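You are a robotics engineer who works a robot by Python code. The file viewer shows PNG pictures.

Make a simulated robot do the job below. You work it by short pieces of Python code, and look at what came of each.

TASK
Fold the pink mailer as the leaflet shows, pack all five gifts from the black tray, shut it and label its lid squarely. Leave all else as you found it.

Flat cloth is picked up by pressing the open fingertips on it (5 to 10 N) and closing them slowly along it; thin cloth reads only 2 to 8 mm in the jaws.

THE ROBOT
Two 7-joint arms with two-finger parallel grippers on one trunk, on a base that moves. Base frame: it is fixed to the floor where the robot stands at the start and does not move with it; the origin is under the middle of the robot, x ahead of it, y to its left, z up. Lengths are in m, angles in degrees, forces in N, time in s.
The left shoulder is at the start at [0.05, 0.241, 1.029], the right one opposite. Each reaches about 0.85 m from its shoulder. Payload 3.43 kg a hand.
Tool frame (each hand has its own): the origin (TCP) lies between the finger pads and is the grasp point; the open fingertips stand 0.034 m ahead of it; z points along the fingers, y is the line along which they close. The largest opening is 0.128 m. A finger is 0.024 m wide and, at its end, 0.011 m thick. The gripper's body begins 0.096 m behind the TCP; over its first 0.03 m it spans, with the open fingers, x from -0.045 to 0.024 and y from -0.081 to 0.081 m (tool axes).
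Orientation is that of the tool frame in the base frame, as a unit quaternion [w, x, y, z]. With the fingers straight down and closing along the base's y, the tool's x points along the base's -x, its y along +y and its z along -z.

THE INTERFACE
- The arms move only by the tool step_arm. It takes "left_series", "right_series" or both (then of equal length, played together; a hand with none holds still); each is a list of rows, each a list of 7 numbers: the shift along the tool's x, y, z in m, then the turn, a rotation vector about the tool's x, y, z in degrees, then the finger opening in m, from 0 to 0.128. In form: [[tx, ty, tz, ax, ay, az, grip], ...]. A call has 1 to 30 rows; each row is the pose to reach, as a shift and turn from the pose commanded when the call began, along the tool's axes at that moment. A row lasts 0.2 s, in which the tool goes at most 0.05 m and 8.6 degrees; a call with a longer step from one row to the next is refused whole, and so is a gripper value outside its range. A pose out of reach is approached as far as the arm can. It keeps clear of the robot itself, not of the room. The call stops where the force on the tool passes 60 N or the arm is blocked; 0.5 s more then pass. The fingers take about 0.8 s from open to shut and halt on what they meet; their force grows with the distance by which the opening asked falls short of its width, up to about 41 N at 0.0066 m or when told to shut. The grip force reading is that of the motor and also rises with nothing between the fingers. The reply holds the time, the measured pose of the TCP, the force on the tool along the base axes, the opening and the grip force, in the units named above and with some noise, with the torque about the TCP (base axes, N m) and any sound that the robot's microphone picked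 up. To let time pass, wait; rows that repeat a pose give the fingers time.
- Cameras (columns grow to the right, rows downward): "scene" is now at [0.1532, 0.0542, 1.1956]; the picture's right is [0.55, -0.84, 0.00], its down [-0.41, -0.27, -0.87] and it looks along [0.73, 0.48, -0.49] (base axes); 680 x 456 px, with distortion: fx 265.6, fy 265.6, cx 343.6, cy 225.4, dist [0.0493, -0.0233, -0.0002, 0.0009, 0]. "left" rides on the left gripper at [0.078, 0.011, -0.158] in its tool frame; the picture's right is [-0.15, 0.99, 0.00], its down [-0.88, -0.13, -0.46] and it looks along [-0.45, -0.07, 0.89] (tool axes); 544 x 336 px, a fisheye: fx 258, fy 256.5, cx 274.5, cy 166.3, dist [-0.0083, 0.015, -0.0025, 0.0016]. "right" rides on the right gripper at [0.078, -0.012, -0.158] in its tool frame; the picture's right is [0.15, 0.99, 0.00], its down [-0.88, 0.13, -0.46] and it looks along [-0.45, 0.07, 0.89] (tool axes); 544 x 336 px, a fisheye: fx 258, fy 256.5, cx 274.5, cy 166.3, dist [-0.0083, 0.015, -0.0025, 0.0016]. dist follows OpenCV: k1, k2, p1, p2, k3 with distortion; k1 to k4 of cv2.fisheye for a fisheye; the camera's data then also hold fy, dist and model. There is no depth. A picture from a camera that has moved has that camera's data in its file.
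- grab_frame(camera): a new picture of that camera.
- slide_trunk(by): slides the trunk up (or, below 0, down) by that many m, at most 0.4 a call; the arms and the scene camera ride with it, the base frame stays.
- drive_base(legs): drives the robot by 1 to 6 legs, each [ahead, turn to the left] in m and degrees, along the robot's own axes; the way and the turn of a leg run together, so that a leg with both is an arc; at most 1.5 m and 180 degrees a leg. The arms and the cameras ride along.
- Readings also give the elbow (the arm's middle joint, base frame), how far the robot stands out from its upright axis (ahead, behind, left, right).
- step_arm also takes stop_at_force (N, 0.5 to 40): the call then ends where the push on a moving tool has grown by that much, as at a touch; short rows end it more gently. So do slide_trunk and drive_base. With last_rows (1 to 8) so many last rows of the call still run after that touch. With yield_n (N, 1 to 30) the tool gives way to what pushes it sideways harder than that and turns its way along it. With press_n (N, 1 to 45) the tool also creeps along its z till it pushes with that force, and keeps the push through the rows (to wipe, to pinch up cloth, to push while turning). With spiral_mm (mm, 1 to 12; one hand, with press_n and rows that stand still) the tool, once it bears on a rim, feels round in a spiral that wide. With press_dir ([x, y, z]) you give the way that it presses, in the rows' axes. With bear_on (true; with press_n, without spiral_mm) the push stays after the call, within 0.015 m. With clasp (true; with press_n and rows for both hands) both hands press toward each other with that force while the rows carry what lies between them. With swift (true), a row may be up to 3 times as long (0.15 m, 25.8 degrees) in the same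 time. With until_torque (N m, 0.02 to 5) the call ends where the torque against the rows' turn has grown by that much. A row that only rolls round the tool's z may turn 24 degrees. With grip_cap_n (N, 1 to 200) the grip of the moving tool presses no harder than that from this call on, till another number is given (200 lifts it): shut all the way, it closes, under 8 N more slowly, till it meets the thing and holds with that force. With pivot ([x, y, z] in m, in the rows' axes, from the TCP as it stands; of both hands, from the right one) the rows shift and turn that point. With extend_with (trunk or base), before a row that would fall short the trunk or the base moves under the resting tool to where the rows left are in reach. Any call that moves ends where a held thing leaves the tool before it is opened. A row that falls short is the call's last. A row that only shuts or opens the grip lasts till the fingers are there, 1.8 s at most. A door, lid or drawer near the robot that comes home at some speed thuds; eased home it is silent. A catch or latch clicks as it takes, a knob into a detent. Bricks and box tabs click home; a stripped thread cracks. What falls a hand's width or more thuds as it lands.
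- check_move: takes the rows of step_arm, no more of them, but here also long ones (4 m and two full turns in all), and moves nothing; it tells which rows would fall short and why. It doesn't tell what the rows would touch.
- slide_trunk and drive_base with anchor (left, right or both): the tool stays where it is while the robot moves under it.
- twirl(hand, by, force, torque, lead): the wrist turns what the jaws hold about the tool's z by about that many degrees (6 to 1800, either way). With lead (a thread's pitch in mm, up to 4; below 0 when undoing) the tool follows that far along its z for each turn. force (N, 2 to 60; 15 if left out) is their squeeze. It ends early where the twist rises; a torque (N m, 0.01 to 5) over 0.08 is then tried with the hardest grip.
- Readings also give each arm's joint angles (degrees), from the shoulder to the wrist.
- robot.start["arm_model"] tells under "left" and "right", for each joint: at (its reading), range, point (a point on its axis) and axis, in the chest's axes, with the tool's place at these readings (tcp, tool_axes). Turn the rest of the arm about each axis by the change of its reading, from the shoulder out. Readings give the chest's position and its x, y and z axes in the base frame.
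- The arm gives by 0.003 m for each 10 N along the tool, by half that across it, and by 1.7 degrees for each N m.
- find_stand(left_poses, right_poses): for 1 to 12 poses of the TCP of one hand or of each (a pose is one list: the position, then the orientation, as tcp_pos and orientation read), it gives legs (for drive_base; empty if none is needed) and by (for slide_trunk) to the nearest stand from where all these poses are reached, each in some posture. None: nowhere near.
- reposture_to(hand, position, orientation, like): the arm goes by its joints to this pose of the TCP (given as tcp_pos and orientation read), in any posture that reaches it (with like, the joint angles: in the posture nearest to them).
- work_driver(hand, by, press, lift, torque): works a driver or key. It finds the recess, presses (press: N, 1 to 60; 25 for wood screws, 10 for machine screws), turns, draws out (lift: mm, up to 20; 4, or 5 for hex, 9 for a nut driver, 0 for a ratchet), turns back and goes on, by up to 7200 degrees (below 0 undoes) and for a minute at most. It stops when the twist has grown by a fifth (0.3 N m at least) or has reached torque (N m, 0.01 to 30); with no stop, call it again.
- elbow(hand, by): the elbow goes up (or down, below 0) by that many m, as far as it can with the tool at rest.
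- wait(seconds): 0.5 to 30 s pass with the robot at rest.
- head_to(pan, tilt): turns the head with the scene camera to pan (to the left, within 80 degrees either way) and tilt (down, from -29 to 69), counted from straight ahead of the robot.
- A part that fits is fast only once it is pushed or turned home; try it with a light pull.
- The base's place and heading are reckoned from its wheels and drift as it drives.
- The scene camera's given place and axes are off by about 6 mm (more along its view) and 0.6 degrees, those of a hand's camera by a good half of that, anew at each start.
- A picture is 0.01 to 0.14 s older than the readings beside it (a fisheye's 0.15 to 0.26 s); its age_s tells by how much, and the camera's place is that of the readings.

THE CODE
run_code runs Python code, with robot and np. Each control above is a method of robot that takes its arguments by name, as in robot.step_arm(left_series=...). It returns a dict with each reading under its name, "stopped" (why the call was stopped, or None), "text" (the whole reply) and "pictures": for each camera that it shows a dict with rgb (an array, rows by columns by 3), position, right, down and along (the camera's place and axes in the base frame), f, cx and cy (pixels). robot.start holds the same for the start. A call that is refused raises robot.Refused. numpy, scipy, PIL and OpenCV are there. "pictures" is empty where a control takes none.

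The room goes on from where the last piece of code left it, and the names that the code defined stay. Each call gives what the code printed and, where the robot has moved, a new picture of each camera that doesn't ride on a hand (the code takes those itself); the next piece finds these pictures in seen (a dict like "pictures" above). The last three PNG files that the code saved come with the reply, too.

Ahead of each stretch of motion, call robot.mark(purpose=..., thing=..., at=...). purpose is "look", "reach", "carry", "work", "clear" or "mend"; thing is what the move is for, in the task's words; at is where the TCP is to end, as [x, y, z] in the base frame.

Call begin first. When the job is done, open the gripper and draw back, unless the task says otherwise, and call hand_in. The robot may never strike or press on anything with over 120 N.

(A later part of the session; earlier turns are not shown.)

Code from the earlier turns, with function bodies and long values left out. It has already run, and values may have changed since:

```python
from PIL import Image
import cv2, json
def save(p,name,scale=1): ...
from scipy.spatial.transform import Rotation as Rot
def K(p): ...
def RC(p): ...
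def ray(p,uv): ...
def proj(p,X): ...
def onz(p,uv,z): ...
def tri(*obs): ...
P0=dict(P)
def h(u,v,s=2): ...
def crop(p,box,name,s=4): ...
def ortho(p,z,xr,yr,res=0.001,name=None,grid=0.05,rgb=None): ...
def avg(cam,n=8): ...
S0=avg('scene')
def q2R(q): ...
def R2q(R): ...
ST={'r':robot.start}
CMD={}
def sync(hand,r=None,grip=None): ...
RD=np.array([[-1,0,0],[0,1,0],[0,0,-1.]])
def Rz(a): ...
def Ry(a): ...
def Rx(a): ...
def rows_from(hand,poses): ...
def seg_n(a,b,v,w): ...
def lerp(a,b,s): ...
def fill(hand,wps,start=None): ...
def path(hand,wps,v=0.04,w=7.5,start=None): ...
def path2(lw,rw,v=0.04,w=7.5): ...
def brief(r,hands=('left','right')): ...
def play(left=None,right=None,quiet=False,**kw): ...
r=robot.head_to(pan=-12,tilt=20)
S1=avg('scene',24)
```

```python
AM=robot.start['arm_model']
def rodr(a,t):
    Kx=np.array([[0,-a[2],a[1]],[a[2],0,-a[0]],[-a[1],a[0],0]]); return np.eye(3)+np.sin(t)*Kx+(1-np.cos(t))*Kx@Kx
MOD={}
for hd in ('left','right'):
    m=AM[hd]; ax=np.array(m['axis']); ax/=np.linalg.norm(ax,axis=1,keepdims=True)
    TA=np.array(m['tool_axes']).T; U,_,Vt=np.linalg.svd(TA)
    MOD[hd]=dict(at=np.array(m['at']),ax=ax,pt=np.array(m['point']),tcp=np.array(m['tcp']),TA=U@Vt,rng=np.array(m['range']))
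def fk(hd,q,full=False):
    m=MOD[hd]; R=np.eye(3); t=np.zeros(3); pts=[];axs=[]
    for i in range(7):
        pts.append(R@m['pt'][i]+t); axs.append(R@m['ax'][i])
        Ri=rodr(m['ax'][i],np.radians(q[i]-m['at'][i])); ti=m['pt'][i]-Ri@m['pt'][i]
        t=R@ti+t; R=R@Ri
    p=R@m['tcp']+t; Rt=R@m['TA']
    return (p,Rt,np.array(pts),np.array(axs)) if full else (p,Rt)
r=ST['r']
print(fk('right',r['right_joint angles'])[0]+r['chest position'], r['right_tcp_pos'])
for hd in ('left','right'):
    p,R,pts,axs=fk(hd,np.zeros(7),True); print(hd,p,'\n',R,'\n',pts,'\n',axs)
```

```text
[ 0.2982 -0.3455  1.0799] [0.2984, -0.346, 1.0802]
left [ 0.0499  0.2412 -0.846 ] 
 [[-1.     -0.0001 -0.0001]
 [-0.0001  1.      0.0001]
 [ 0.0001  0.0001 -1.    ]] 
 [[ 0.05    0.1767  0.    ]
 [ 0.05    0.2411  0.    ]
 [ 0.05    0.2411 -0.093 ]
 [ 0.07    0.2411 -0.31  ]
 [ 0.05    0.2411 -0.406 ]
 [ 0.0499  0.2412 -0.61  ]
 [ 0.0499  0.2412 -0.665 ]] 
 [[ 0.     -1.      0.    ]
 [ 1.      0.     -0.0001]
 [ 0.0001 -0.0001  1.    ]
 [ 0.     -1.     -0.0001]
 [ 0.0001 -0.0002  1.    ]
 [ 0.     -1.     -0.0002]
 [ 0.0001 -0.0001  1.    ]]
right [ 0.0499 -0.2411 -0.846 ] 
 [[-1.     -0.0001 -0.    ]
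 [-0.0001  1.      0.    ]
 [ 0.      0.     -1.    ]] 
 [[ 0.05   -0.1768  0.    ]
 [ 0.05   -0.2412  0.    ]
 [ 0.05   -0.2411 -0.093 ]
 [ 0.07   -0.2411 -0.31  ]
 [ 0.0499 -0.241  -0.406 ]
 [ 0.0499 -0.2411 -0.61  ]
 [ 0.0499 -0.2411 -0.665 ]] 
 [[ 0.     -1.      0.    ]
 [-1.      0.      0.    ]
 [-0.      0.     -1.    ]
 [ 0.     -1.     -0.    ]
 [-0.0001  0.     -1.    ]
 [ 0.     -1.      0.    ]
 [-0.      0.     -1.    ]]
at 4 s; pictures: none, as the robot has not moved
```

```python
print('legs of left table',onz(S0,[h(355,568),h(277,517),h(417,540)],0.0))
print('corner left table',onz(S0,[h(240,325),h(147,290)],0.85))
def _Ry(a): c,s=np.cos(a),np.sin(a); return np.array([[c,0,s],[0,1,0],[-s,0,c]])
def _Rx(a): c,s=np.cos(a),np.sin(a); return np.array([[1,0,0],[0,c,-s],[0,s,c]])
def _Rz(a): c,s=np.cos(a),np.sin(a); return np.array([[c,-s,0],[s,c,0],[0,0,1]])
RNG=MOD['left']['rng']
MIR=np.diag([1,-1,1.])
def wrap(a): return (a+180)%360-180
def iks(hd,p,R,chest=None,psis=np.arange(0,360,5)):
    """all solutions (deg) ; chest=(pos,heading)"""
    if chest is None: chest=(np.array(ST['r']['chest position']),ST['r']['robot x, y, heading'][2])
    Rc=Rz(chest[1]); p=Rc.T@(np.array(p)-chest[0]); R=Rc.T@R
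    if hd=='right': p=MIR@p; R=MIR@R@MIR
    W=p-0.236*R[:,2]-np.array([0.05,0.2411,0]); d=np.linalg.norm(W)
    l1=np.hypot(.31,.02);l2=np.hypot(.30,.02)
    c=(d*d-l1*l1-l2*l2)/(2*l1*l2)
    if abs(c)>1: return []
    q4=np.arccos(c)-np.arctan2(.02,.31)-np.arctan2(.02,.30)
    best=None
    for q4 in (np.arccos(c)+np.arctan2(.02,.31)+np.arctan2(.02,.30),q4):
        w0=np.array([.02,0,-.31])+_Ry(-q4)@np.array([-.02,0,-.30])
        if abs(np.linalg.norm(w0)-d)<1e-5: best=(q4,w0);break
    q4,w0=best
    u=W/d; a=np.cross(w0/d,u); s=np.linalg.norm(a); R0=rodr(a/s,np.arctan2(s,w0@u/d))
    out=[]
    for ps in psis:
        R3=rodr(u,np.radians(ps))@R0
        e=Rot.from_matrix(R3).as_euler('YXZ',degrees=True)
        Rw=(R3@_Ry(-q4)).T@R@RD.T
        f=Rot.from_matrix(Rw).as_euler('ZYZ',degrees=True)
        for e_ in (e,np.array([e[0]+180,180-e[1],e[2]+180])):
            for f_ in (f,np.array([f[0]+180,-f[1],f[2]+180])):
                q=wrap(np.array([-e_[0],e_[1],e_[2],np.degrees(q4),f_[0],-f_[1],f_[2]]))
                if np.all(q>=RNG[:,0]) and np.all(q<=RNG[:,1]): out.append(q)
    return out
def margin(q): return np.min(np.minimum(q-RNG[:,0],RNG[:,1]-q))
import warnings; warnings.filterwarnings('ignore')
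for hd in ('left','right'):
    r=ST['r']; s=iks(hd,r[hd+'_tcp_pos'],q2R(r[hd+'_orientation']))
    print(hd,len(s),r[hd+'_joint angles'])
    for q in s[::3]: print(np.round(q),round(margin(q)),fk(hd,q)[0]+r['chest position'])
```

```text
legs of left table [[0.6951 1.7089 0.    ]
 [0.693  2.2304 0.    ]
 [0.8895 1.6729 0.    ]]
corner left table [[0.6104 1.5485 0.85  ]
 [0.6213 2.1524 0.85  ]]
left 42 [8.8, 123.4, 14.7, 91.1, 125.9, -110.2, 9.7]
[   6.  119.   22.   91.  123. -114.   13.] 1 [0.318  0.4676 1.0844]
[   8.  122.   16.   91.  -55.  111. -169.] 3 [0.318  0.4675 1.0845]
[  11.  129.    7.   91.  131. -106.    6.] 9 [0.318  0.4676 1.0844]
[ 11. 140.  -4.  91. 139. -98.  -2.] 7 [0.318  0.4676 1.0844]
[169.  -3. 131.  91.  10.  84. 131.] 1 [0.318  0.4675 1.0844]
[164.  -7. 123.  91.  17.  86. 124.] 6 [0.318  0.4675 1.0844]
[ 158.  -10.  115.   91. -155.  -89.  -63.] 9 [0.3179 0.4675 1.0843]
[154. -12. 111.  91.  28.  90. 114.] 11 [0.318  0.4675 1.0844]
[ 147.  -14.  102.   91. -145.  -94.  -72.] 9 [0.3179 0.4675 1.0843]
[144. -14.  98.  91.  38.  96. 105.] 9 [0.318  0.4675 1.0844]
[ 137.  -15.   89.   91. -136. -101.  -81.] 8 [0.3179 0.4675 1.0843]
[133. -15.  84.  91.  47. 103.  97.] 8 [0.318  0.4675 1.0844]
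[ 126.  -13.   76.   91. -127. -109.  -88.] 6 [0.3179 0.4675 1.0843]
[122. -12.  71.  91.  55. 112.  89.] 3 [0.318  0.4675 1.0844]
right 18 [168.5, 63.9, -126.6, 107.4, -49.3, 115.6, -137.8]
[  -7.  118.   47.  107.  132. -113.   40.] 2 [ 0.2992 -0.3456  1.08  ]
[  -1.  121.   39.  107.  -46.  110. -143.] 5 [ 0.299  -0.3457  1.0801]
[   6.  128.   27.  107.  137. -105.   31.] 10 [ 0.2992 -0.3457  1.08  ]
[   9.  131.   22.  107.  -40.  102. -152.] 13 [ 0.2991 -0.3457  1.0802]
[ 12. 139.  13. 107. 144. -97.  21.] 8 [ 0.2992 -0.3457  1.08  ]
[  13.  143.    9.  107.  -33.   94. -162.] 4 [ 0.2991 -0.3457  1.0802]
at 4 s; pictures: none, as the robot has not moved
```

```python
def bestm(hd,p,R,chest,filt=None):
    s=iks(hd,p,R,chest,np.arange(0,360,10))
    if filt: s=[q for q in s if filt(q)]
    return max([margin(q) for q in s]) if s else -1
nat=lambda q: q[1]<88 and q[0]<150
for cz in (1.13,1.229):
  for z in (0.89,1.0):
    print('chest',cz,'tcp z',z,' left hand, down; cols y -0.2..0.4')
    for x in (0.6,0.55,0.5,0.45,0.4,0.35,0.3):
        print(x,[int(bestm('left',[x,y,z],RD,(np.array([0,0,cz]),0),nat)) for y in (-0.2,-0.1,0,0.1,0.2,0.3,0.4)])
```

```text
chest 1.13 tcp z 0.89  left hand, down; cols y -0.2..0.4
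0.6 [-1, -1, 13, 32, 33, 32, 31]
0.55 [-1, 0, 25, 35, 36, 33, 30]
0.5 [-1, 11, 30, 33, 34, 34, 31]
0.45 [-1, 16, 33, 35, 32, 32, 31]
0.4 [-1, 18, 35, 32, 26, 27, 25]
0.35 [-1, 19, 34, 22, 15, 16, 23]
0.3 [-1, 18, 25, 12, 5, 6, 14]
chest 1.13 tcp z 1.0  left hand, down; cols y -0.2..0.4
0.6 [-1, -1, 7, 26, 27, 25, 22]
0.55 [-1, -1, 22, 27, 26, 25, 25]
0.5 [-1, 9, 28, 30, 28, 24, 20]
0.45 [-1, 15, 31, 33, 29, 25, 20]
0.4 [-1, 18, 34, 35, 30, 25, 17]
0.35 [-1, 19, 35, 25, 19, 18, 11]
0.3 [-1, 18, 29, 16, 9, 10, 1]
chest 1.229 tcp z 0.89  left hand, down; cols y -0.2..0.4
0.6 [-1, -1, 7, 31, 37, 40, 38]
0.55 [-1, -1, 23, 39, 38, 40, 40]
0.5 [-1, 10, 30, 41, 39, 38, 41]
0.45 [-1, 15, 33, 40, 39, 36, 41]
0.4 [-1, 18, 35, 36, 30, 30, 37]
0.35 [-1, 19, 35, 25, 19, 20, 27]
0.3 [-1, 18, 29, 16, 9, 10, 18]
chest 1.229 tcp z 1.0  left hand, down; cols y -0.2..0.4
0.6 [-1, -1, 13, 32, 32, 31, 31]
0.55 [-1, 0, 25, 35, 35, 32, 29]
0.5 [-1, 11, 30, 34, 34, 33, 30]
0.45 [-1, 16, 33, 34, 32, 32, 30]
0.4 [-1, 18, 35, 32, 26, 27, 23]
0.35 [-1, 19, 34, 22, 15, 16, 22]
0.3 [-1, 18, 25, 12, 5, 6, 13]
at 4 s; pictures: none, as the robot has not moved
```

```python
robot.mark(purpose='reach',thing='pink mailer',at=[0.56,0.09,1.26])
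r=robot.slide_trunk(by=0.18); ST['r']=r
print(r['stopped'])
r=robot.drive_base(legs=[[0,75],[0.30,0],[0.245,-75]]); ST['r']=r
print(r['text'])
r=robot.head_to(pan=0,tilt=52); ST['r']=r
sync('left');sync('right')
S2=avg('scene',16)
save(S2,'a.png',2)
print({k:v for k,v in S2.items() if k!='rgb'})
ortho(S2,0.857,(0.5,1.2),(0.05,0.8),0.0006,'b.png')
```

```text
None
clock: 15.7
left_tcp_pos: [0.5715, 0.9099, 1.2639]
left_orientation: [0.0, -0.007, 1.0, 0.001]
left_force: [-0.1, 0.5, 0.1]
left_torque: [0.0, -0.03, 0.03]
left_width: 0.128
left_finger_force: 0.0
left_joint angles: [8.7, 123.8, 14.7, 90.8, 126.2, -110.2, 9.5]
left_elbow: [0.2947, 0.9349, 1.3845]
right_tcp_pos: [0.562, 0.0974, 1.2609]
right_orientation: [0.001, -0.006, 1.0, 0.0]
right_force: [-0.4, 0.5, 0.0]
right_torque: [-0.01, -0.06, -0.01]
right_width: 0.1278
right_finger_force: 0.0
right_joint angles: [169.4, 63.2, -127.6, 106.9, -49.0, 115.4, -138.3]
right_elbow: [0.3574, -0.0735, 1.3552]
trunk travel left (down, up): [-0.378, 0.023]
robot x, y, heading: [0.256, 0.4379, 0.5]
stands out: [0.364, 0.28, 0.562, 0.582]
chest position: [0.2581, 0.4401, 1.2068]
chest axes: [[0.9999, 0.0118, 0.0003], [-0.0118, 0.9999, -0.0002], [-0.0003, 0.0002, 1.0]]
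head pan, tilt: [-12.0, 20.0]
{'position': array([0.4104, 0.4407, 1.337 ]), 'right': array([ 0.0107, -0.9999,  0.    ]), 'down': array([-0.787 , -0.0084, -0.6169]), 'along': array([ 0.6168,  0.0066, -0.7871]), 'f': 265.6, 'cx': 343.6, 'cy': 225.4, 'fy': 265.6, 'dist': array([ 0.0493, -0.0233, -0.0002,  0.0009,  0.    ]), 'model': 'radial', 'age_s': 0.049}
at 17 s; pictures: scene, a.png, b.png
```

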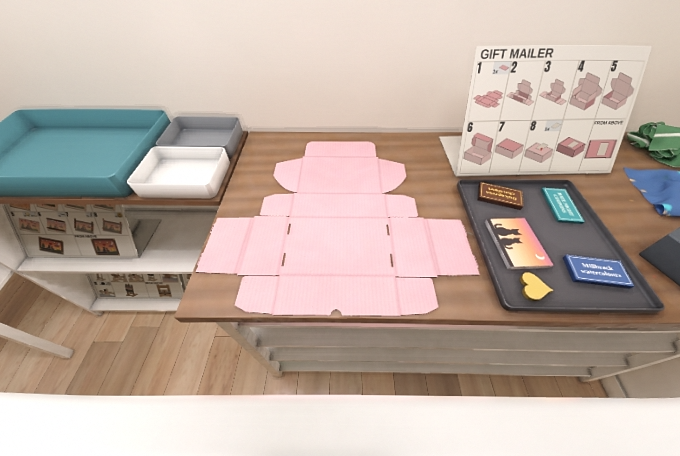

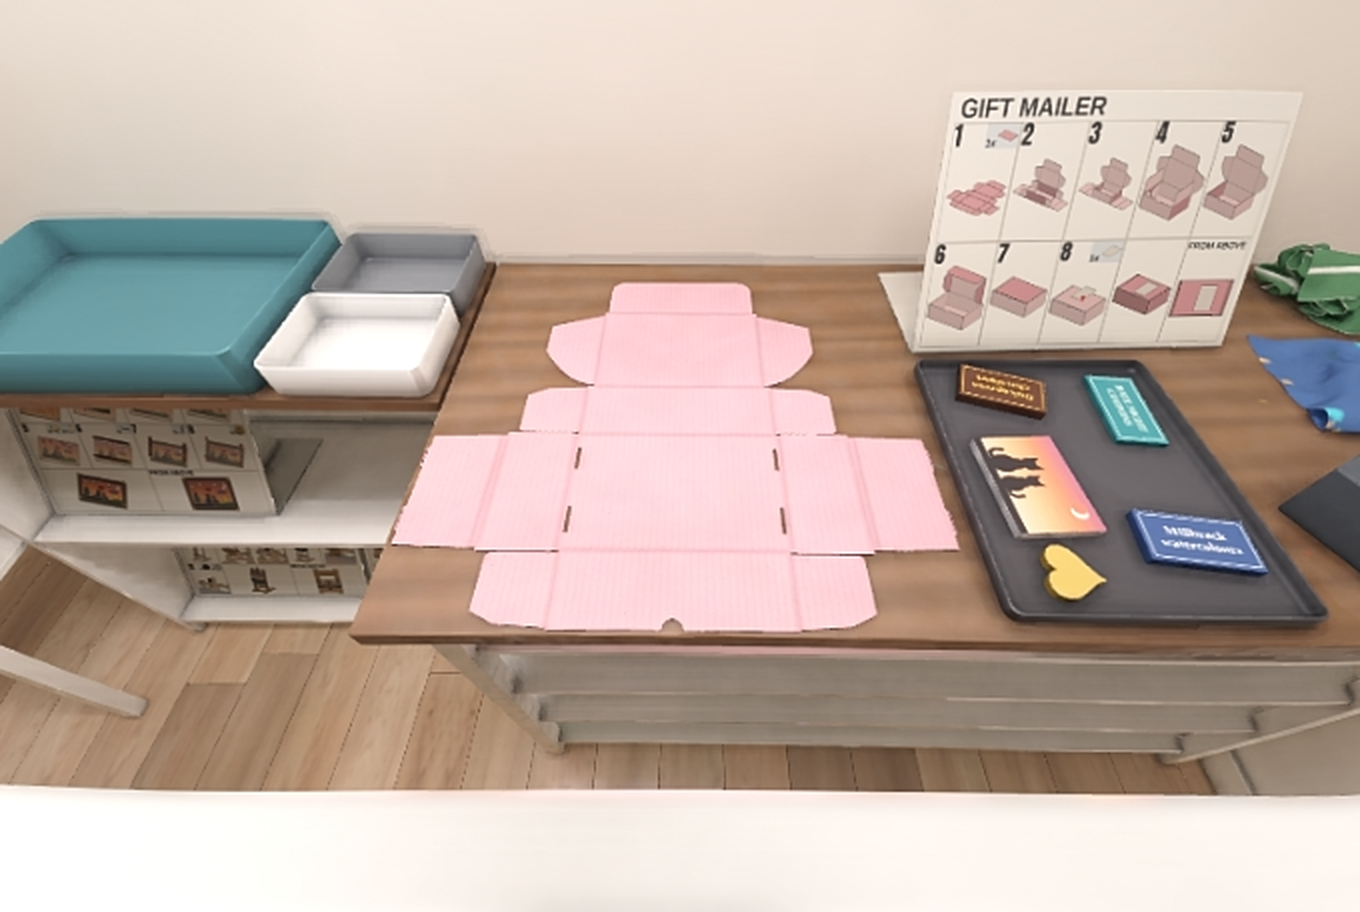

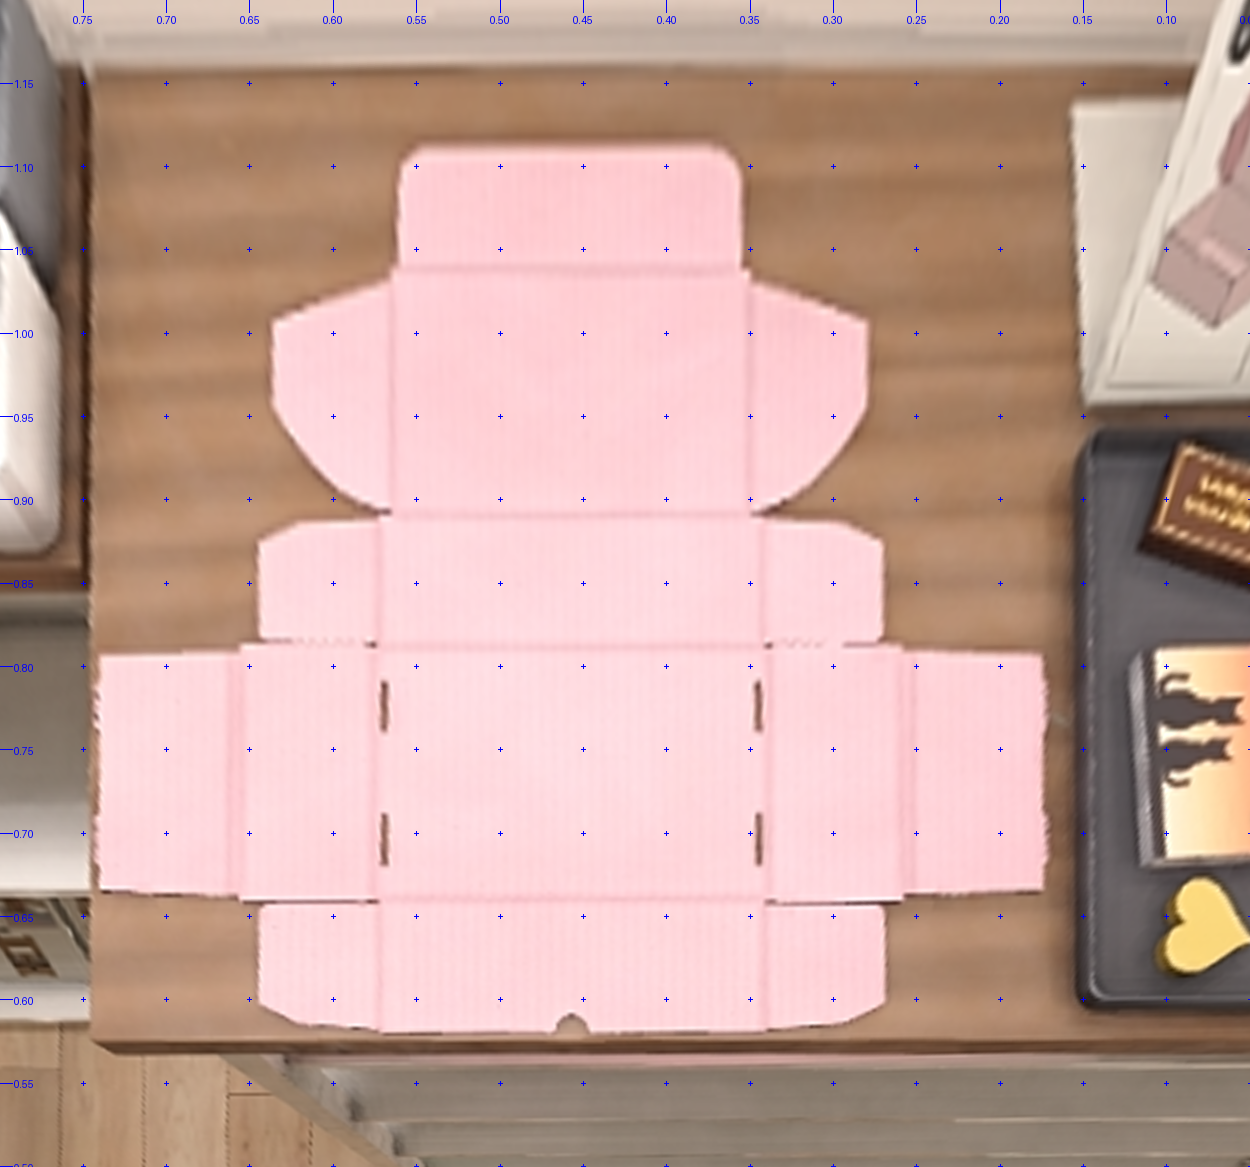

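```python
crop(S2,(450,40,660,185),'a.png',7)
L2=avg('left',6);R2=avg('right',6)
def rot(p,name,s=2):
    Image.fromarray(p['rgb'][::-1,::-1]).resize((p['rgb'].shape[1]*s,p['rgb'].shape[0]*s),Image.LANCZOS).save(name)
save(L2,'b.png',2);save(R2,'c.png',2)
```

```text
at 17 s; pictures: a.png, b.png, c.png
```

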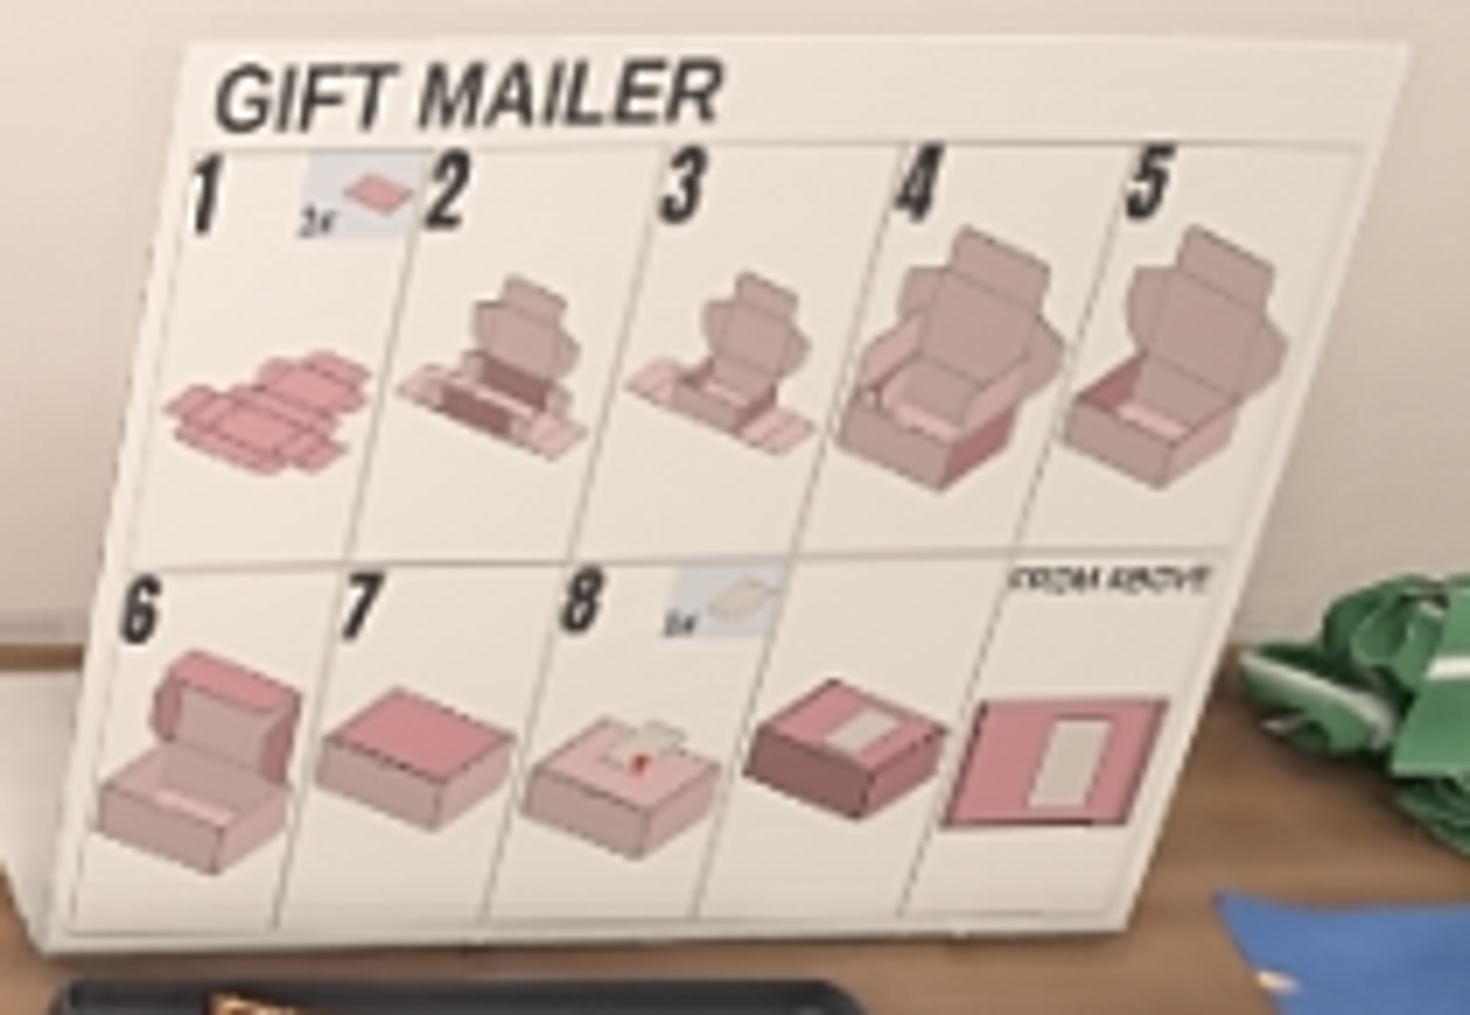

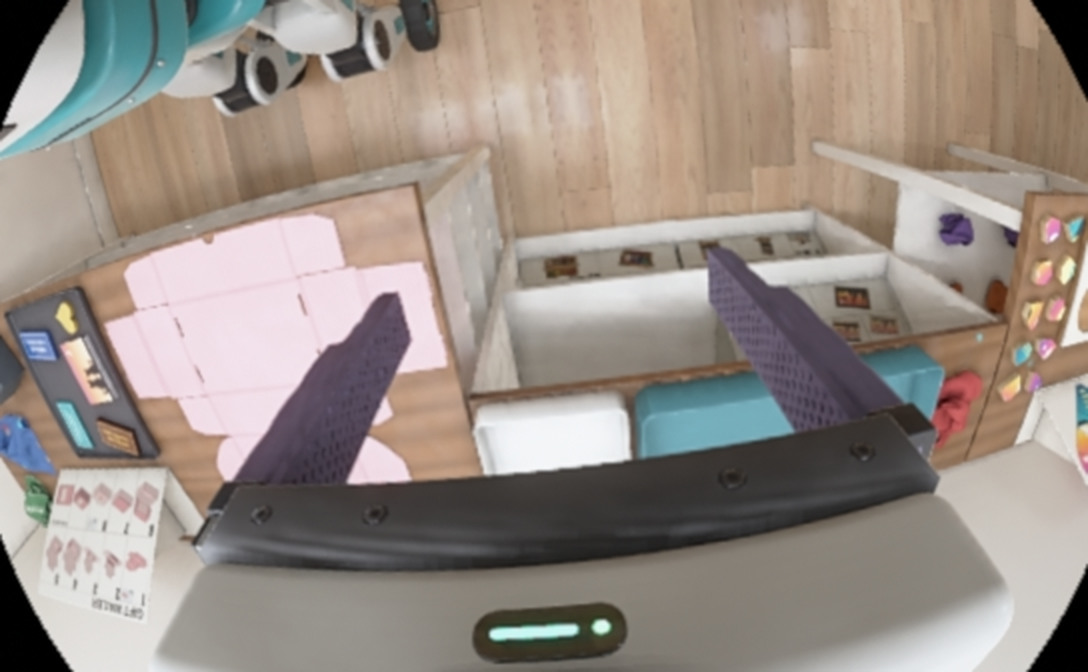

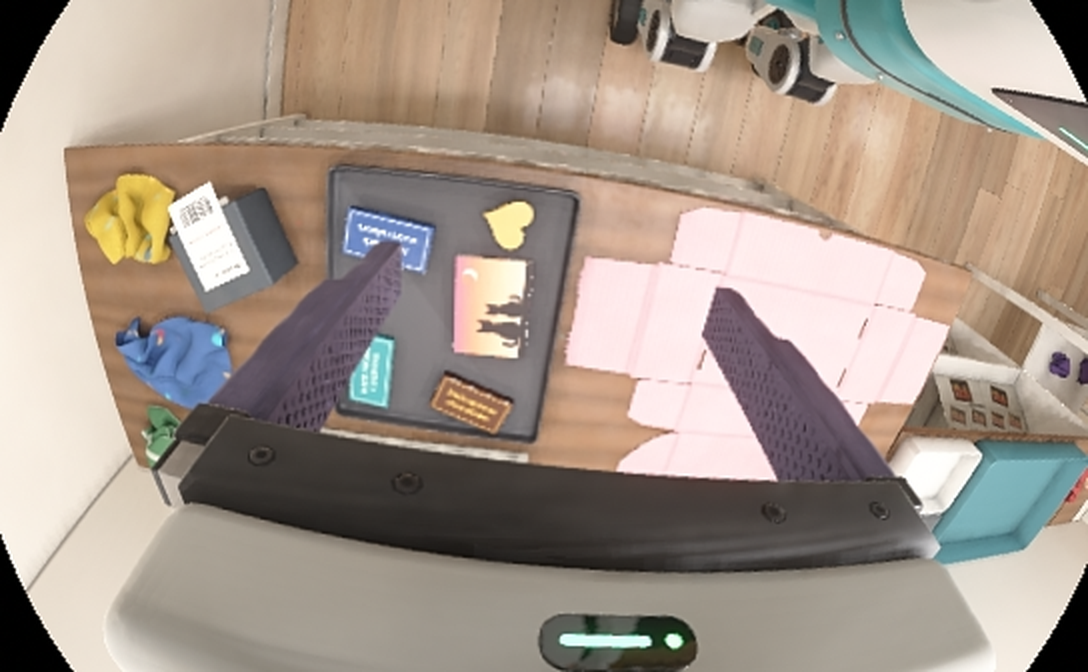

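```python
ortho(L2,0.857,(0.5,1.2),(0.05,0.8),0.0006,'a.png')
ortho(R2,0.857,(0.5,1.2),(0.05,0.8),0.0006,'b.png')
r=ST['r']; print(r['text'])
```

```text
clock: 17.0
left_tcp_pos: [0.5721, 0.9087, 1.2638]
left_orientation: [0.0, -0.007, 1.0, 0.001]
left_force: [0.6, 0.2, 0.6]
left_torque: [-0.01, 0.03, -0.01]
left_width: 0.128
left_finger_force: 0.0
left_joint angles: [8.7, 123.8, 14.7, 90.8, 126.2, -110.2, 9.5]
left_elbow: [0.2946, 0.9321, 1.3844]
right_tcp_pos: [0.5624, 0.0972, 1.2607]
right_orientation: [0.0, -0.006, 1.0, -0.001]
right_force: [-0.6, 0.0, -0.1]
right_torque: [0.0, 0.01, 0.04]
right_width: 0.1278
right_finger_force: 0.0
right_joint angles: [169.4, 63.2, -127.6, 106.9, -49.0, 115.4, -138.3]
right_elbow: [0.3574, -0.0735, 1.3552]
trunk travel left (down, up): [-0.378, 0.023]
robot x, y, heading: [0.2562, 0.4379, 0.5]
stands out: [0.364, 0.28, 0.562, 0.582]
chest position: [0.2586, 0.4399, 1.2068]
chest axes: [[0.9999, 0.0116, 0.0], [-0.0116, 0.9999, 0.0], [0.0, 0.0, 1.0]]
head pan, tilt: [-0.1, 51.9]
at 17 s; pictures: a.png, b.png
```

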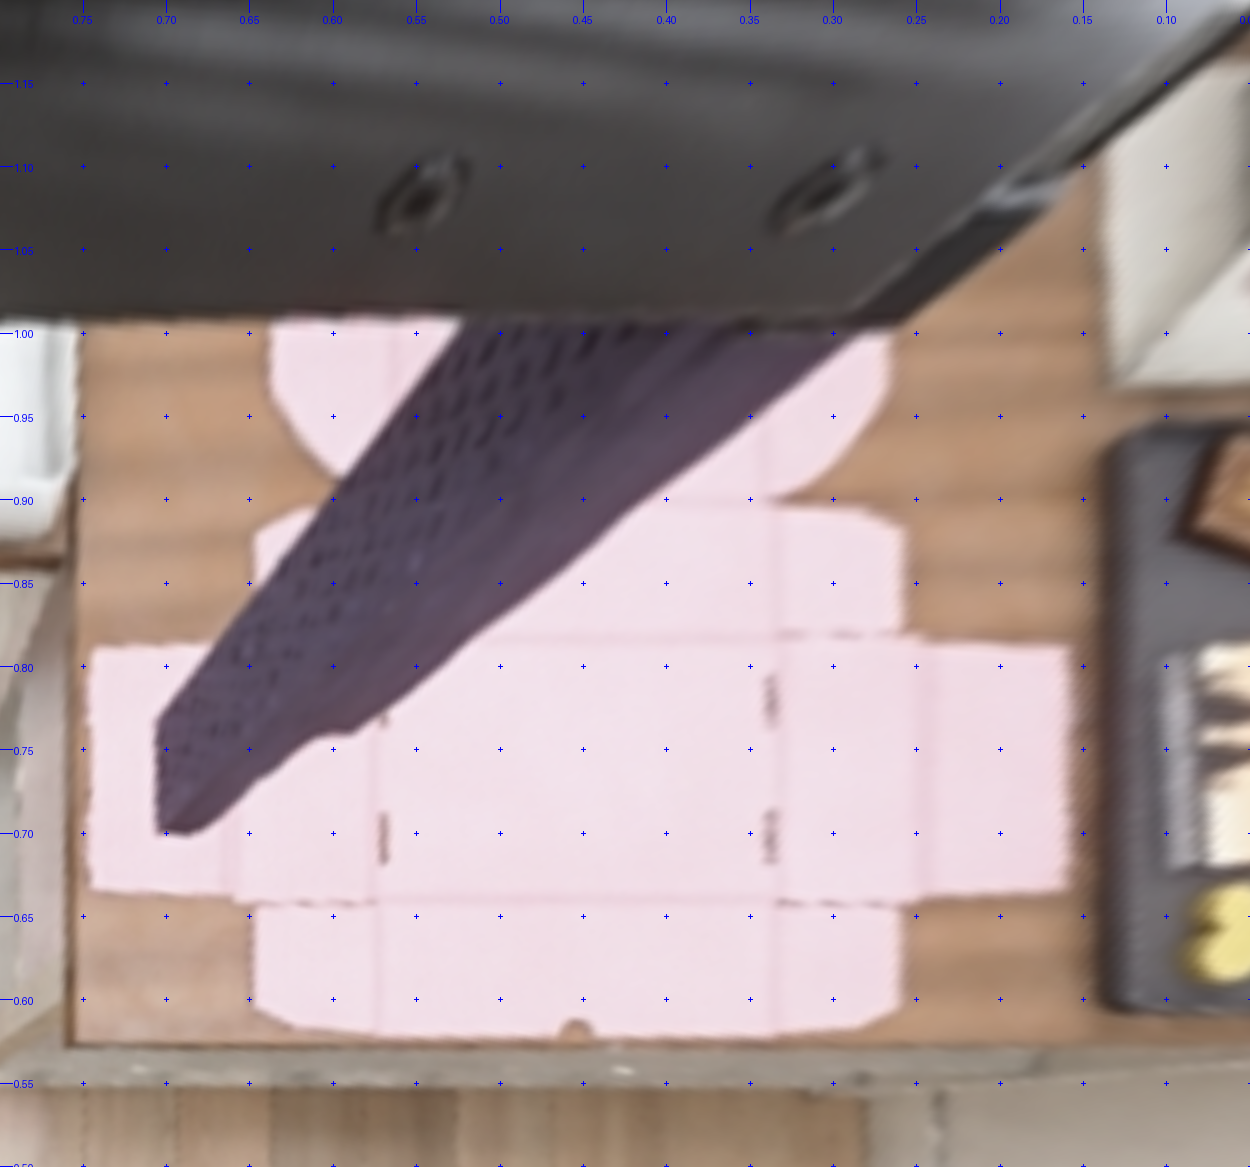

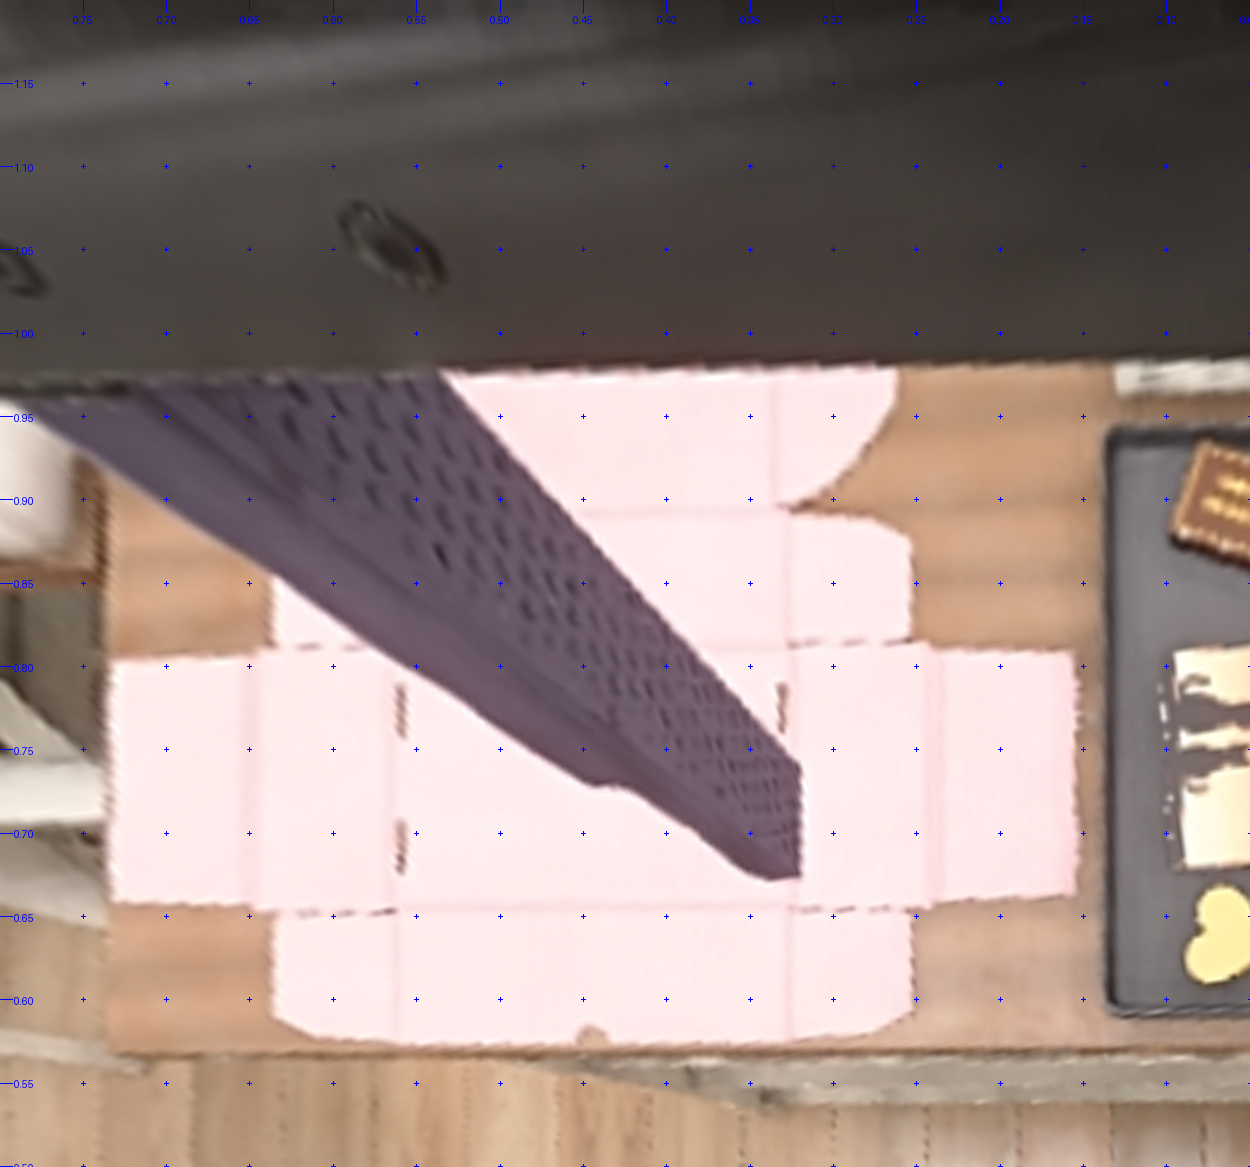

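```python
def ori(z,x):
    z=np.array(z,float);z/=np.linalg.norm(z); x=np.array(x,float); x=x-z*(x@z); x/=np.linalg.norm(x)
    return np.stack([x,np.cross(z,x),z],1)
TIP=0.034
def show(hd,p,R,n=6):
    s=iks(hd,p,R); s=[q for q in s if q[1]<100]
    s.sort(key=lambda q:-margin(q))
    ch=np.array(ST['r']['chest position'])
    for sign in (-1,1):
        for q in [q for q in s if q[5]*sign>0][:n]:
            print('  ',np.round(q),int(margin(q)),'elbow',np.round(fk(hd,q,True)[2][3]+ch,2))
RL=ori([0,-np.sin(np.radians(30)),-np.cos(np.radians(30))],[0,1,0])
RR=ori([0,0,-1],[0,-1,0])
print('left hold'); show('left',[0.745,0.52,0.89],RL,3)
print('left RD'); show('left',[0.745,0.52,0.89],RD,2)
print('right lift'); show('right',[0.60,0.42,0.89],RR,3)
print('right RD'); show('right',[0.80,0.3,0.89],RD,2)
print('right tray'); show('right',[0.80,0.05,0.89],RD,2)
```

```text
left hold
   [ 74.  39. -88.  91.  98. -59. -44.] 52 elbow [0.55 0.86 1.14]
   [ 79.  39. -94.  91. 102. -56. -45.] 52 elbow [0.56 0.86 1.16]
   [ 70.  38. -82.  91.  94. -63. -44.] 51 elbow [0.55 0.86 1.12]
   [  87.   37. -107.   91.  -70.   49.  133.] 39 elbow [0.57 0.85 1.19]
   [  83.   38. -101.   91.  -74.   52.  134.] 38 elbow [0.56 0.86 1.17]
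   [ 79.  39. -94.  91. -78.  56. 135.] 36 elbow [0.56 0.86 1.16]
left RD
   [  92.   20. -108.   86.   94.  -73.   65.] 39 elbow [0.61 0.77 1.21]
   [  89.   21. -103.   86.   90.  -76.   65.] 38 elbow [0.61 0.77 1.2 ]
   [  92.   20. -108.   86.  -86.   73. -115.] 39 elbow [0.61 0.77 1.21]
   [  89.   21. -103.   86.  -90.   76. -115.] 38 elbow [0.61 0.77 1.2 ]
right lift
   [  86.   18. -102.  112.   82.  -80.    6.] 31 elbow [0.61 0.12 1.18]
   [  90.   17. -106.  112.   84.  -75.    7.] 31 elbow [0.61 0.13 1.2 ]
   [  94.   16. -110.  112.   87.  -71.    7.] 31 elbow [0.61 0.13 1.22]
   [ 130.  -12. -144.  112.  -48.   28.  167.] 2 elbow [0.55 0.27 1.39]
   [ 132.  -15. -147.  112.  -39.   25.  160.] 0 elbow [0.54 0.29 1.39]
right RD
   [  91.   25. -107.   76.   95.  -74.   51.] 40 elbow [0.6  0.09 1.21]
   [  88.   26. -102.   76.   91.  -77.   51.] 37 elbow [0.6  0.08 1.19]
   [  91.   25. -107.   76.  -85.   74. -129.] 40 elbow [0.6  0.09 1.21]
   [  88.   26. -102.   76.  -89.   77. -129.] 37 elbow [0.6  0.08 1.19]
right tray
   [  87.   52. -101.   72.   93.  -77.   20.] 38 elbow [ 0.51 -0.03  1.19]
   [  92.   51. -109.   72.   97.  -74.   20.] 38 elbow [ 0.52 -0.03  1.21]
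   [104.  -9. 131.  72.  61.  60. 131.] 13 elbow [0.61 0.23 1.27]
   [  83.   52.  -94.   72.  -91.   80. -160.] 12 elbow [ 0.51 -0.03  1.18]
at 17 s; pictures: none, as the robot has not moved
```

```python
def tcp_from_tip(tip,R): return np.array(tip,float)-TIP*R[:,2]
def repost(hd,p,R,like):
    r=robot.reposture_to(hand=hd,position=[float(v) for v in p],orientation=R2q(R),like=[float(v) for v in like]); ST['r']=r
    CMD[hd]=[np.array(p,float),R,CMD[hd][2]]; brief(r,(hd,)); print('  q',r[hd+'_joint angles']); return r
pl=tcp_from_tip([0.745,0.56,0.95],RL)
robot.mark(purpose='reach',thing='pink mailer',at=list(pl))
repost('left',pl,RL,[76,42,-85,95,98,-65,-40])
pr=tcp_from_tip([0.625,0.39,0.95],RR)
robot.mark(purpose='reach',thing='pink mailer',at=list(pr))
repost('right',pr,RR,[96,20,-98,110,82,-85,6])
S3=avg('scene',12);L3=avg('left',6);R3=avg('right',6); r3=ST['r']
save(S3,'a.png',2);save(L3,'b.png',2);save(R3,'c.png',2)
```

```text
left pos [0.745  0.5761 0.9793] F [-0.4, -0.5, -0.4] T [-0.02, 0.01, -0.03] w 0.128 ff 0.1 err [ 0.  -0.9 -0.1] 0.2
  q [76.9, 47.1, -76.5, 95.4, 102.7, -73.1, -46.0]
  right pos [0.6254 0.3891 0.984 ] F [0.4, -0.2, 0.2] T [0.02, 0.01, -0.03] w 0.1278 ff 0.1 err [ 0.4 -0.9  0. ] 0.2
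  q [94.1, 24.8, -92.3, 113.5, 93.4, -88.0, -0.8]
at 26 s; pictures: scene, a.png, b.png, c.png
```

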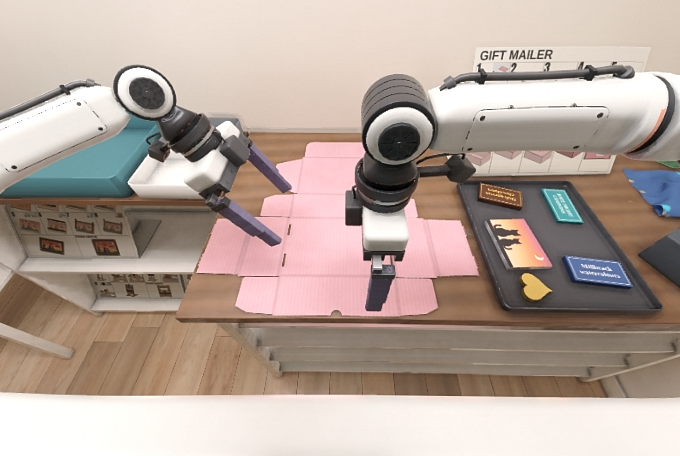

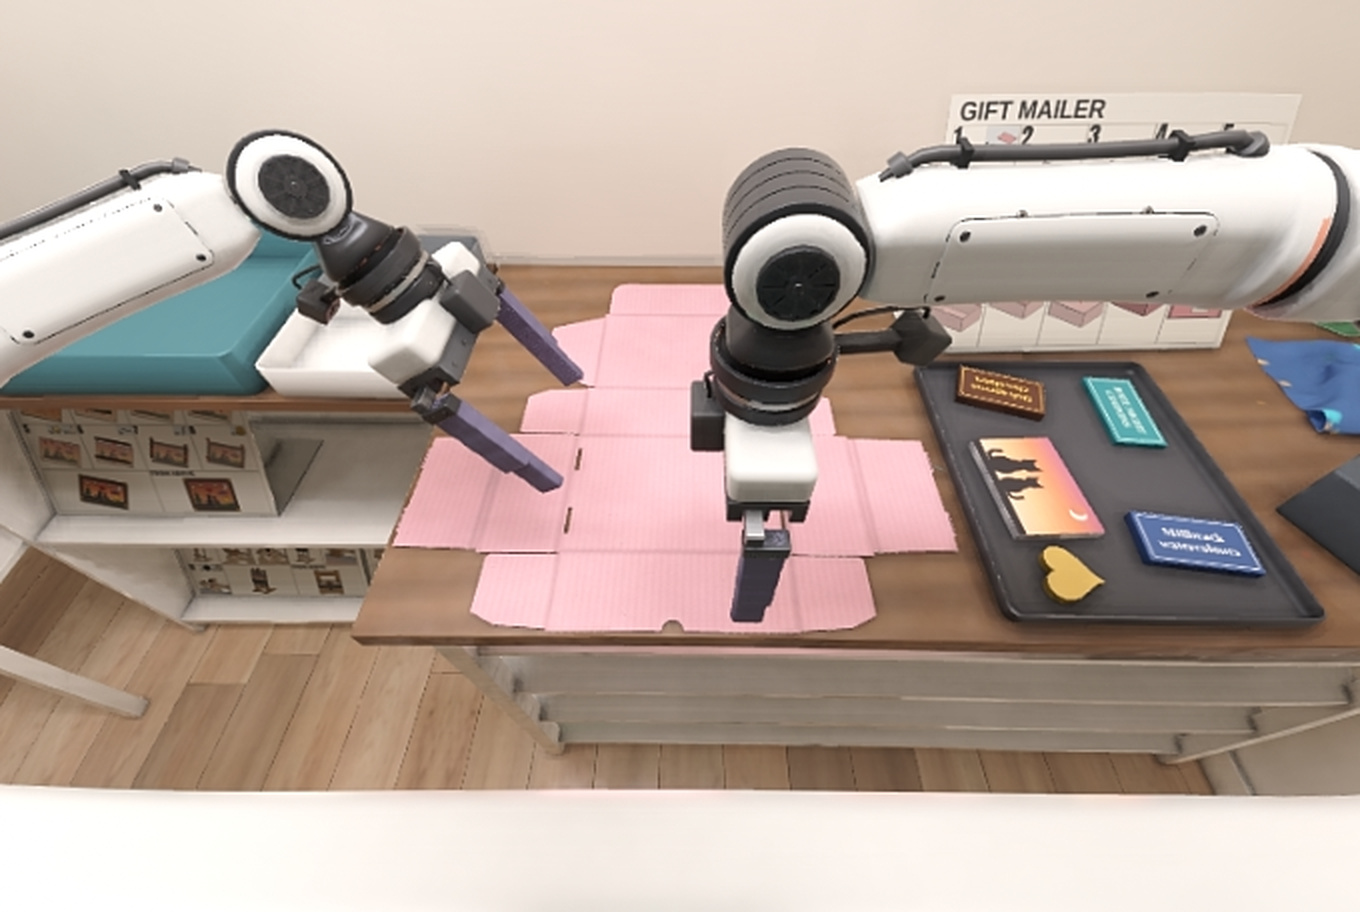

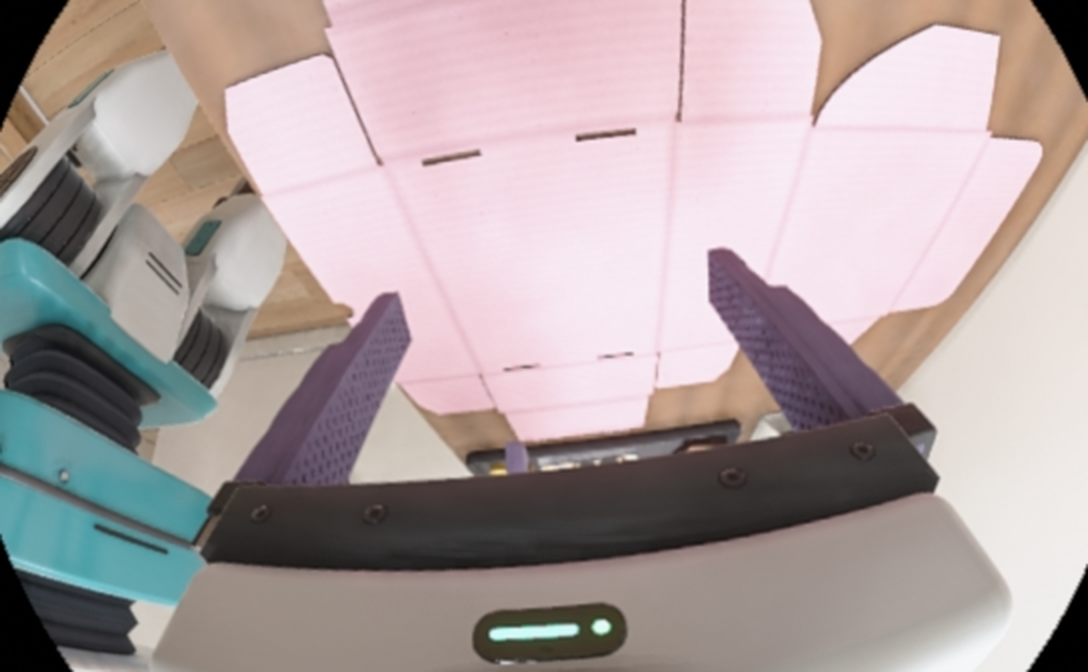

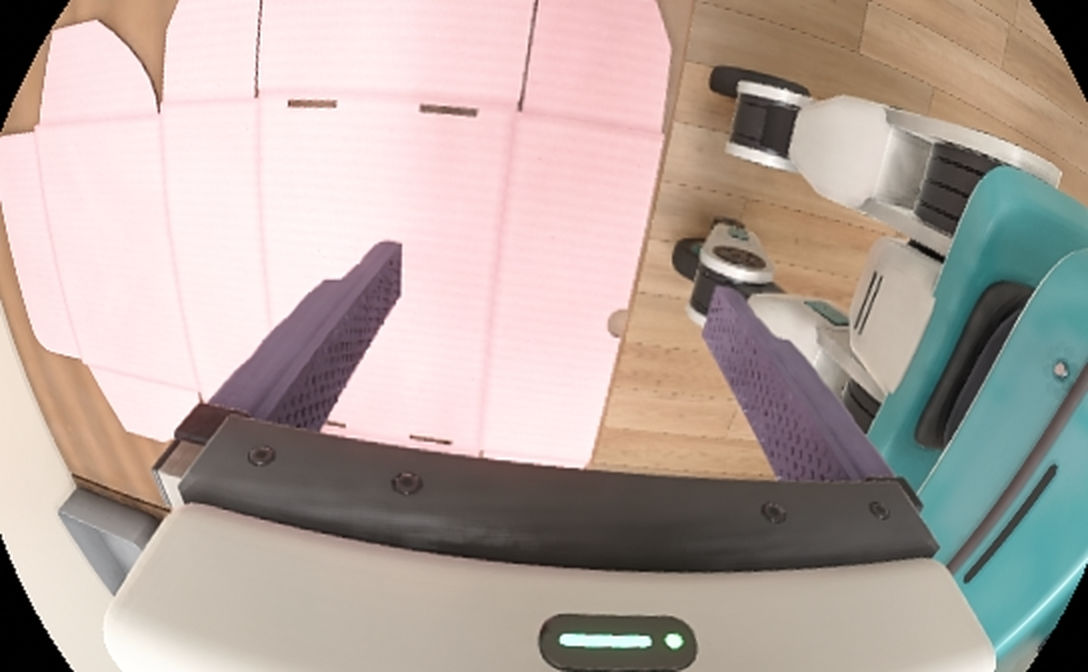

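```python
from scipy.optimize import least_squares
CAL={c:np.zeros(6) for c in ('scene','left','right')}
def cal(p,c,x=None):
    x=CAL[c] if x is None else x
    q=dict(p); R=RC(p); U,_,Vt=np.linalg.svd(R); R=U@Vt
    q['position']=p['position']+R@x[:3]
    R2_=R@Rot.from_rotvec(x[3:]).as_matrix()
    q['right'],q['down'],q['along']=R2_[:,0],R2_[:,1],R2_[:,2]
    return q
def patch(p,c,z,half,res=0.0005):
    o=np.arange(-half,half+res/2,res)
    X,Y=np.meshgrid(c[0]-o,c[1]-o,indexing='ij')
    uv=proj(p,np.stack([X,Y,np.full_like(X,z)],-1).reshape(-1,3)).reshape(X.shape+(2,)).astype(np.float32)
    return cv2.remap(p['rgb'][...,2].astype(np.float32),uv[...,0],uv[...,1],cv2.INTER_CUBIC,borderValue=-500)
def o2w(u,v): return np.array([1.2-v*0.0006,0.8-u*0.0006])
FE=[o2w(*t) for t in [(384,706),(384,839),(758,706),(758,839),(571,1022),(100,657),(100,889),(1044,657),(1044,889),(260,1003),(885,1003),(259,541),(883,541),(272,322),(867,322),(385,512),(757,512),(250,640),(890,640),(250,903),(893,903),(408,155),(733,155),(395,275),(748,275)]]
views={'S2':('scene',S2),'L2':('left',L2),'R2':('right',R2),'L3':('left',L3),'R3':('right',R3),'S3':('scene',S3)}
def match(z,search):
    obs=[]; ref=cal(S2,'scene')
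    for i,f in enumerate(FE3):
        T=patch(ref,f,z,0.021)
        for nm,(c,p) in views.items():
            pc=cal(p,c)
            if nm=='S2': obs.append((nm,i,proj(pc,[f[0],f[1],z])[0],1.0)); continue
            I=patch(pc,f,z,0.021+search)
            if I.min()<-100: continue
            m=cv2.matchTemplate(cv2.GaussianBlur(I,(0,0),2.5),cv2.GaussianBlur(T,(0,0),2),cv2.TM_CCOEFF_NORMED)
            a,b=np.unravel_index(m.argmax(),m.shape)
            if m.max()<(0.8 if i<4 else 0.93) or a in(0,m.shape[0]-1) or b in(0,m.shape[1]-1): continue
            da=0.5*(m[a-1,b]-m[a+1,b])/(m[a-1,b]-2*m[a,b]+m[a+1,b]); db=0.5*(m[a,b-1]-m[a,b+1])/(m[a,b-1]-2*m[a,b]+m[a,b+1])
            n=(m.shape[0]-1)/2
            w=[f[0]-(a+da-n)*0.0005,f[1]-(b+db-n)*0.0005,z]
            obs.append((nm,i,proj(pc,w)[0],m.max()))
    return obs
FE3=FE
obs=match(0.857,0.02)
from collections import Counter
print(Counter(o[0] for o in obs))
# fingertip crops
ims=[]
for p,c in ((L3,(198,152)),(L3,(358,135)),(R3,(196,130)),(R3,(358,153))):
    ims.append(np.array(Image.fromarray(p['rgb']).crop((c[0]-20,c[1]-20,c[0]+20,c[1]+25)).resize((360,405),Image.BICUBIC)))
Image.fromarray(np.hstack(ims)).save('a.png')
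for hd,p in (('left',L3),('right',R3)):
    t=np.array(r3[hd+'_tcp_pos']);R=q2R(r3[hd+'_orientation'])
    print(hd,proj(p,[t+R@np.array([sx*0.012,sy*0.064,0.034]) for sy in(-1,1) for sx in (1,-1)]))
```

```text
Counter({'S2': 25, 'S3': 15, 'R2': 14, 'L2': 14, 'L3': 12, 'R3': 8})
left [[193.9628 143.5669]
 [201.3547 168.9425]
 [350.3136 121.9671]
 [351.174  149.2405]]
right [[196.4929 119.8298]
 [195.6694 146.9293]
 [351.9911 141.485 ]
 [344.7092 166.8259]]
at 26 s; pictures: a.png
```

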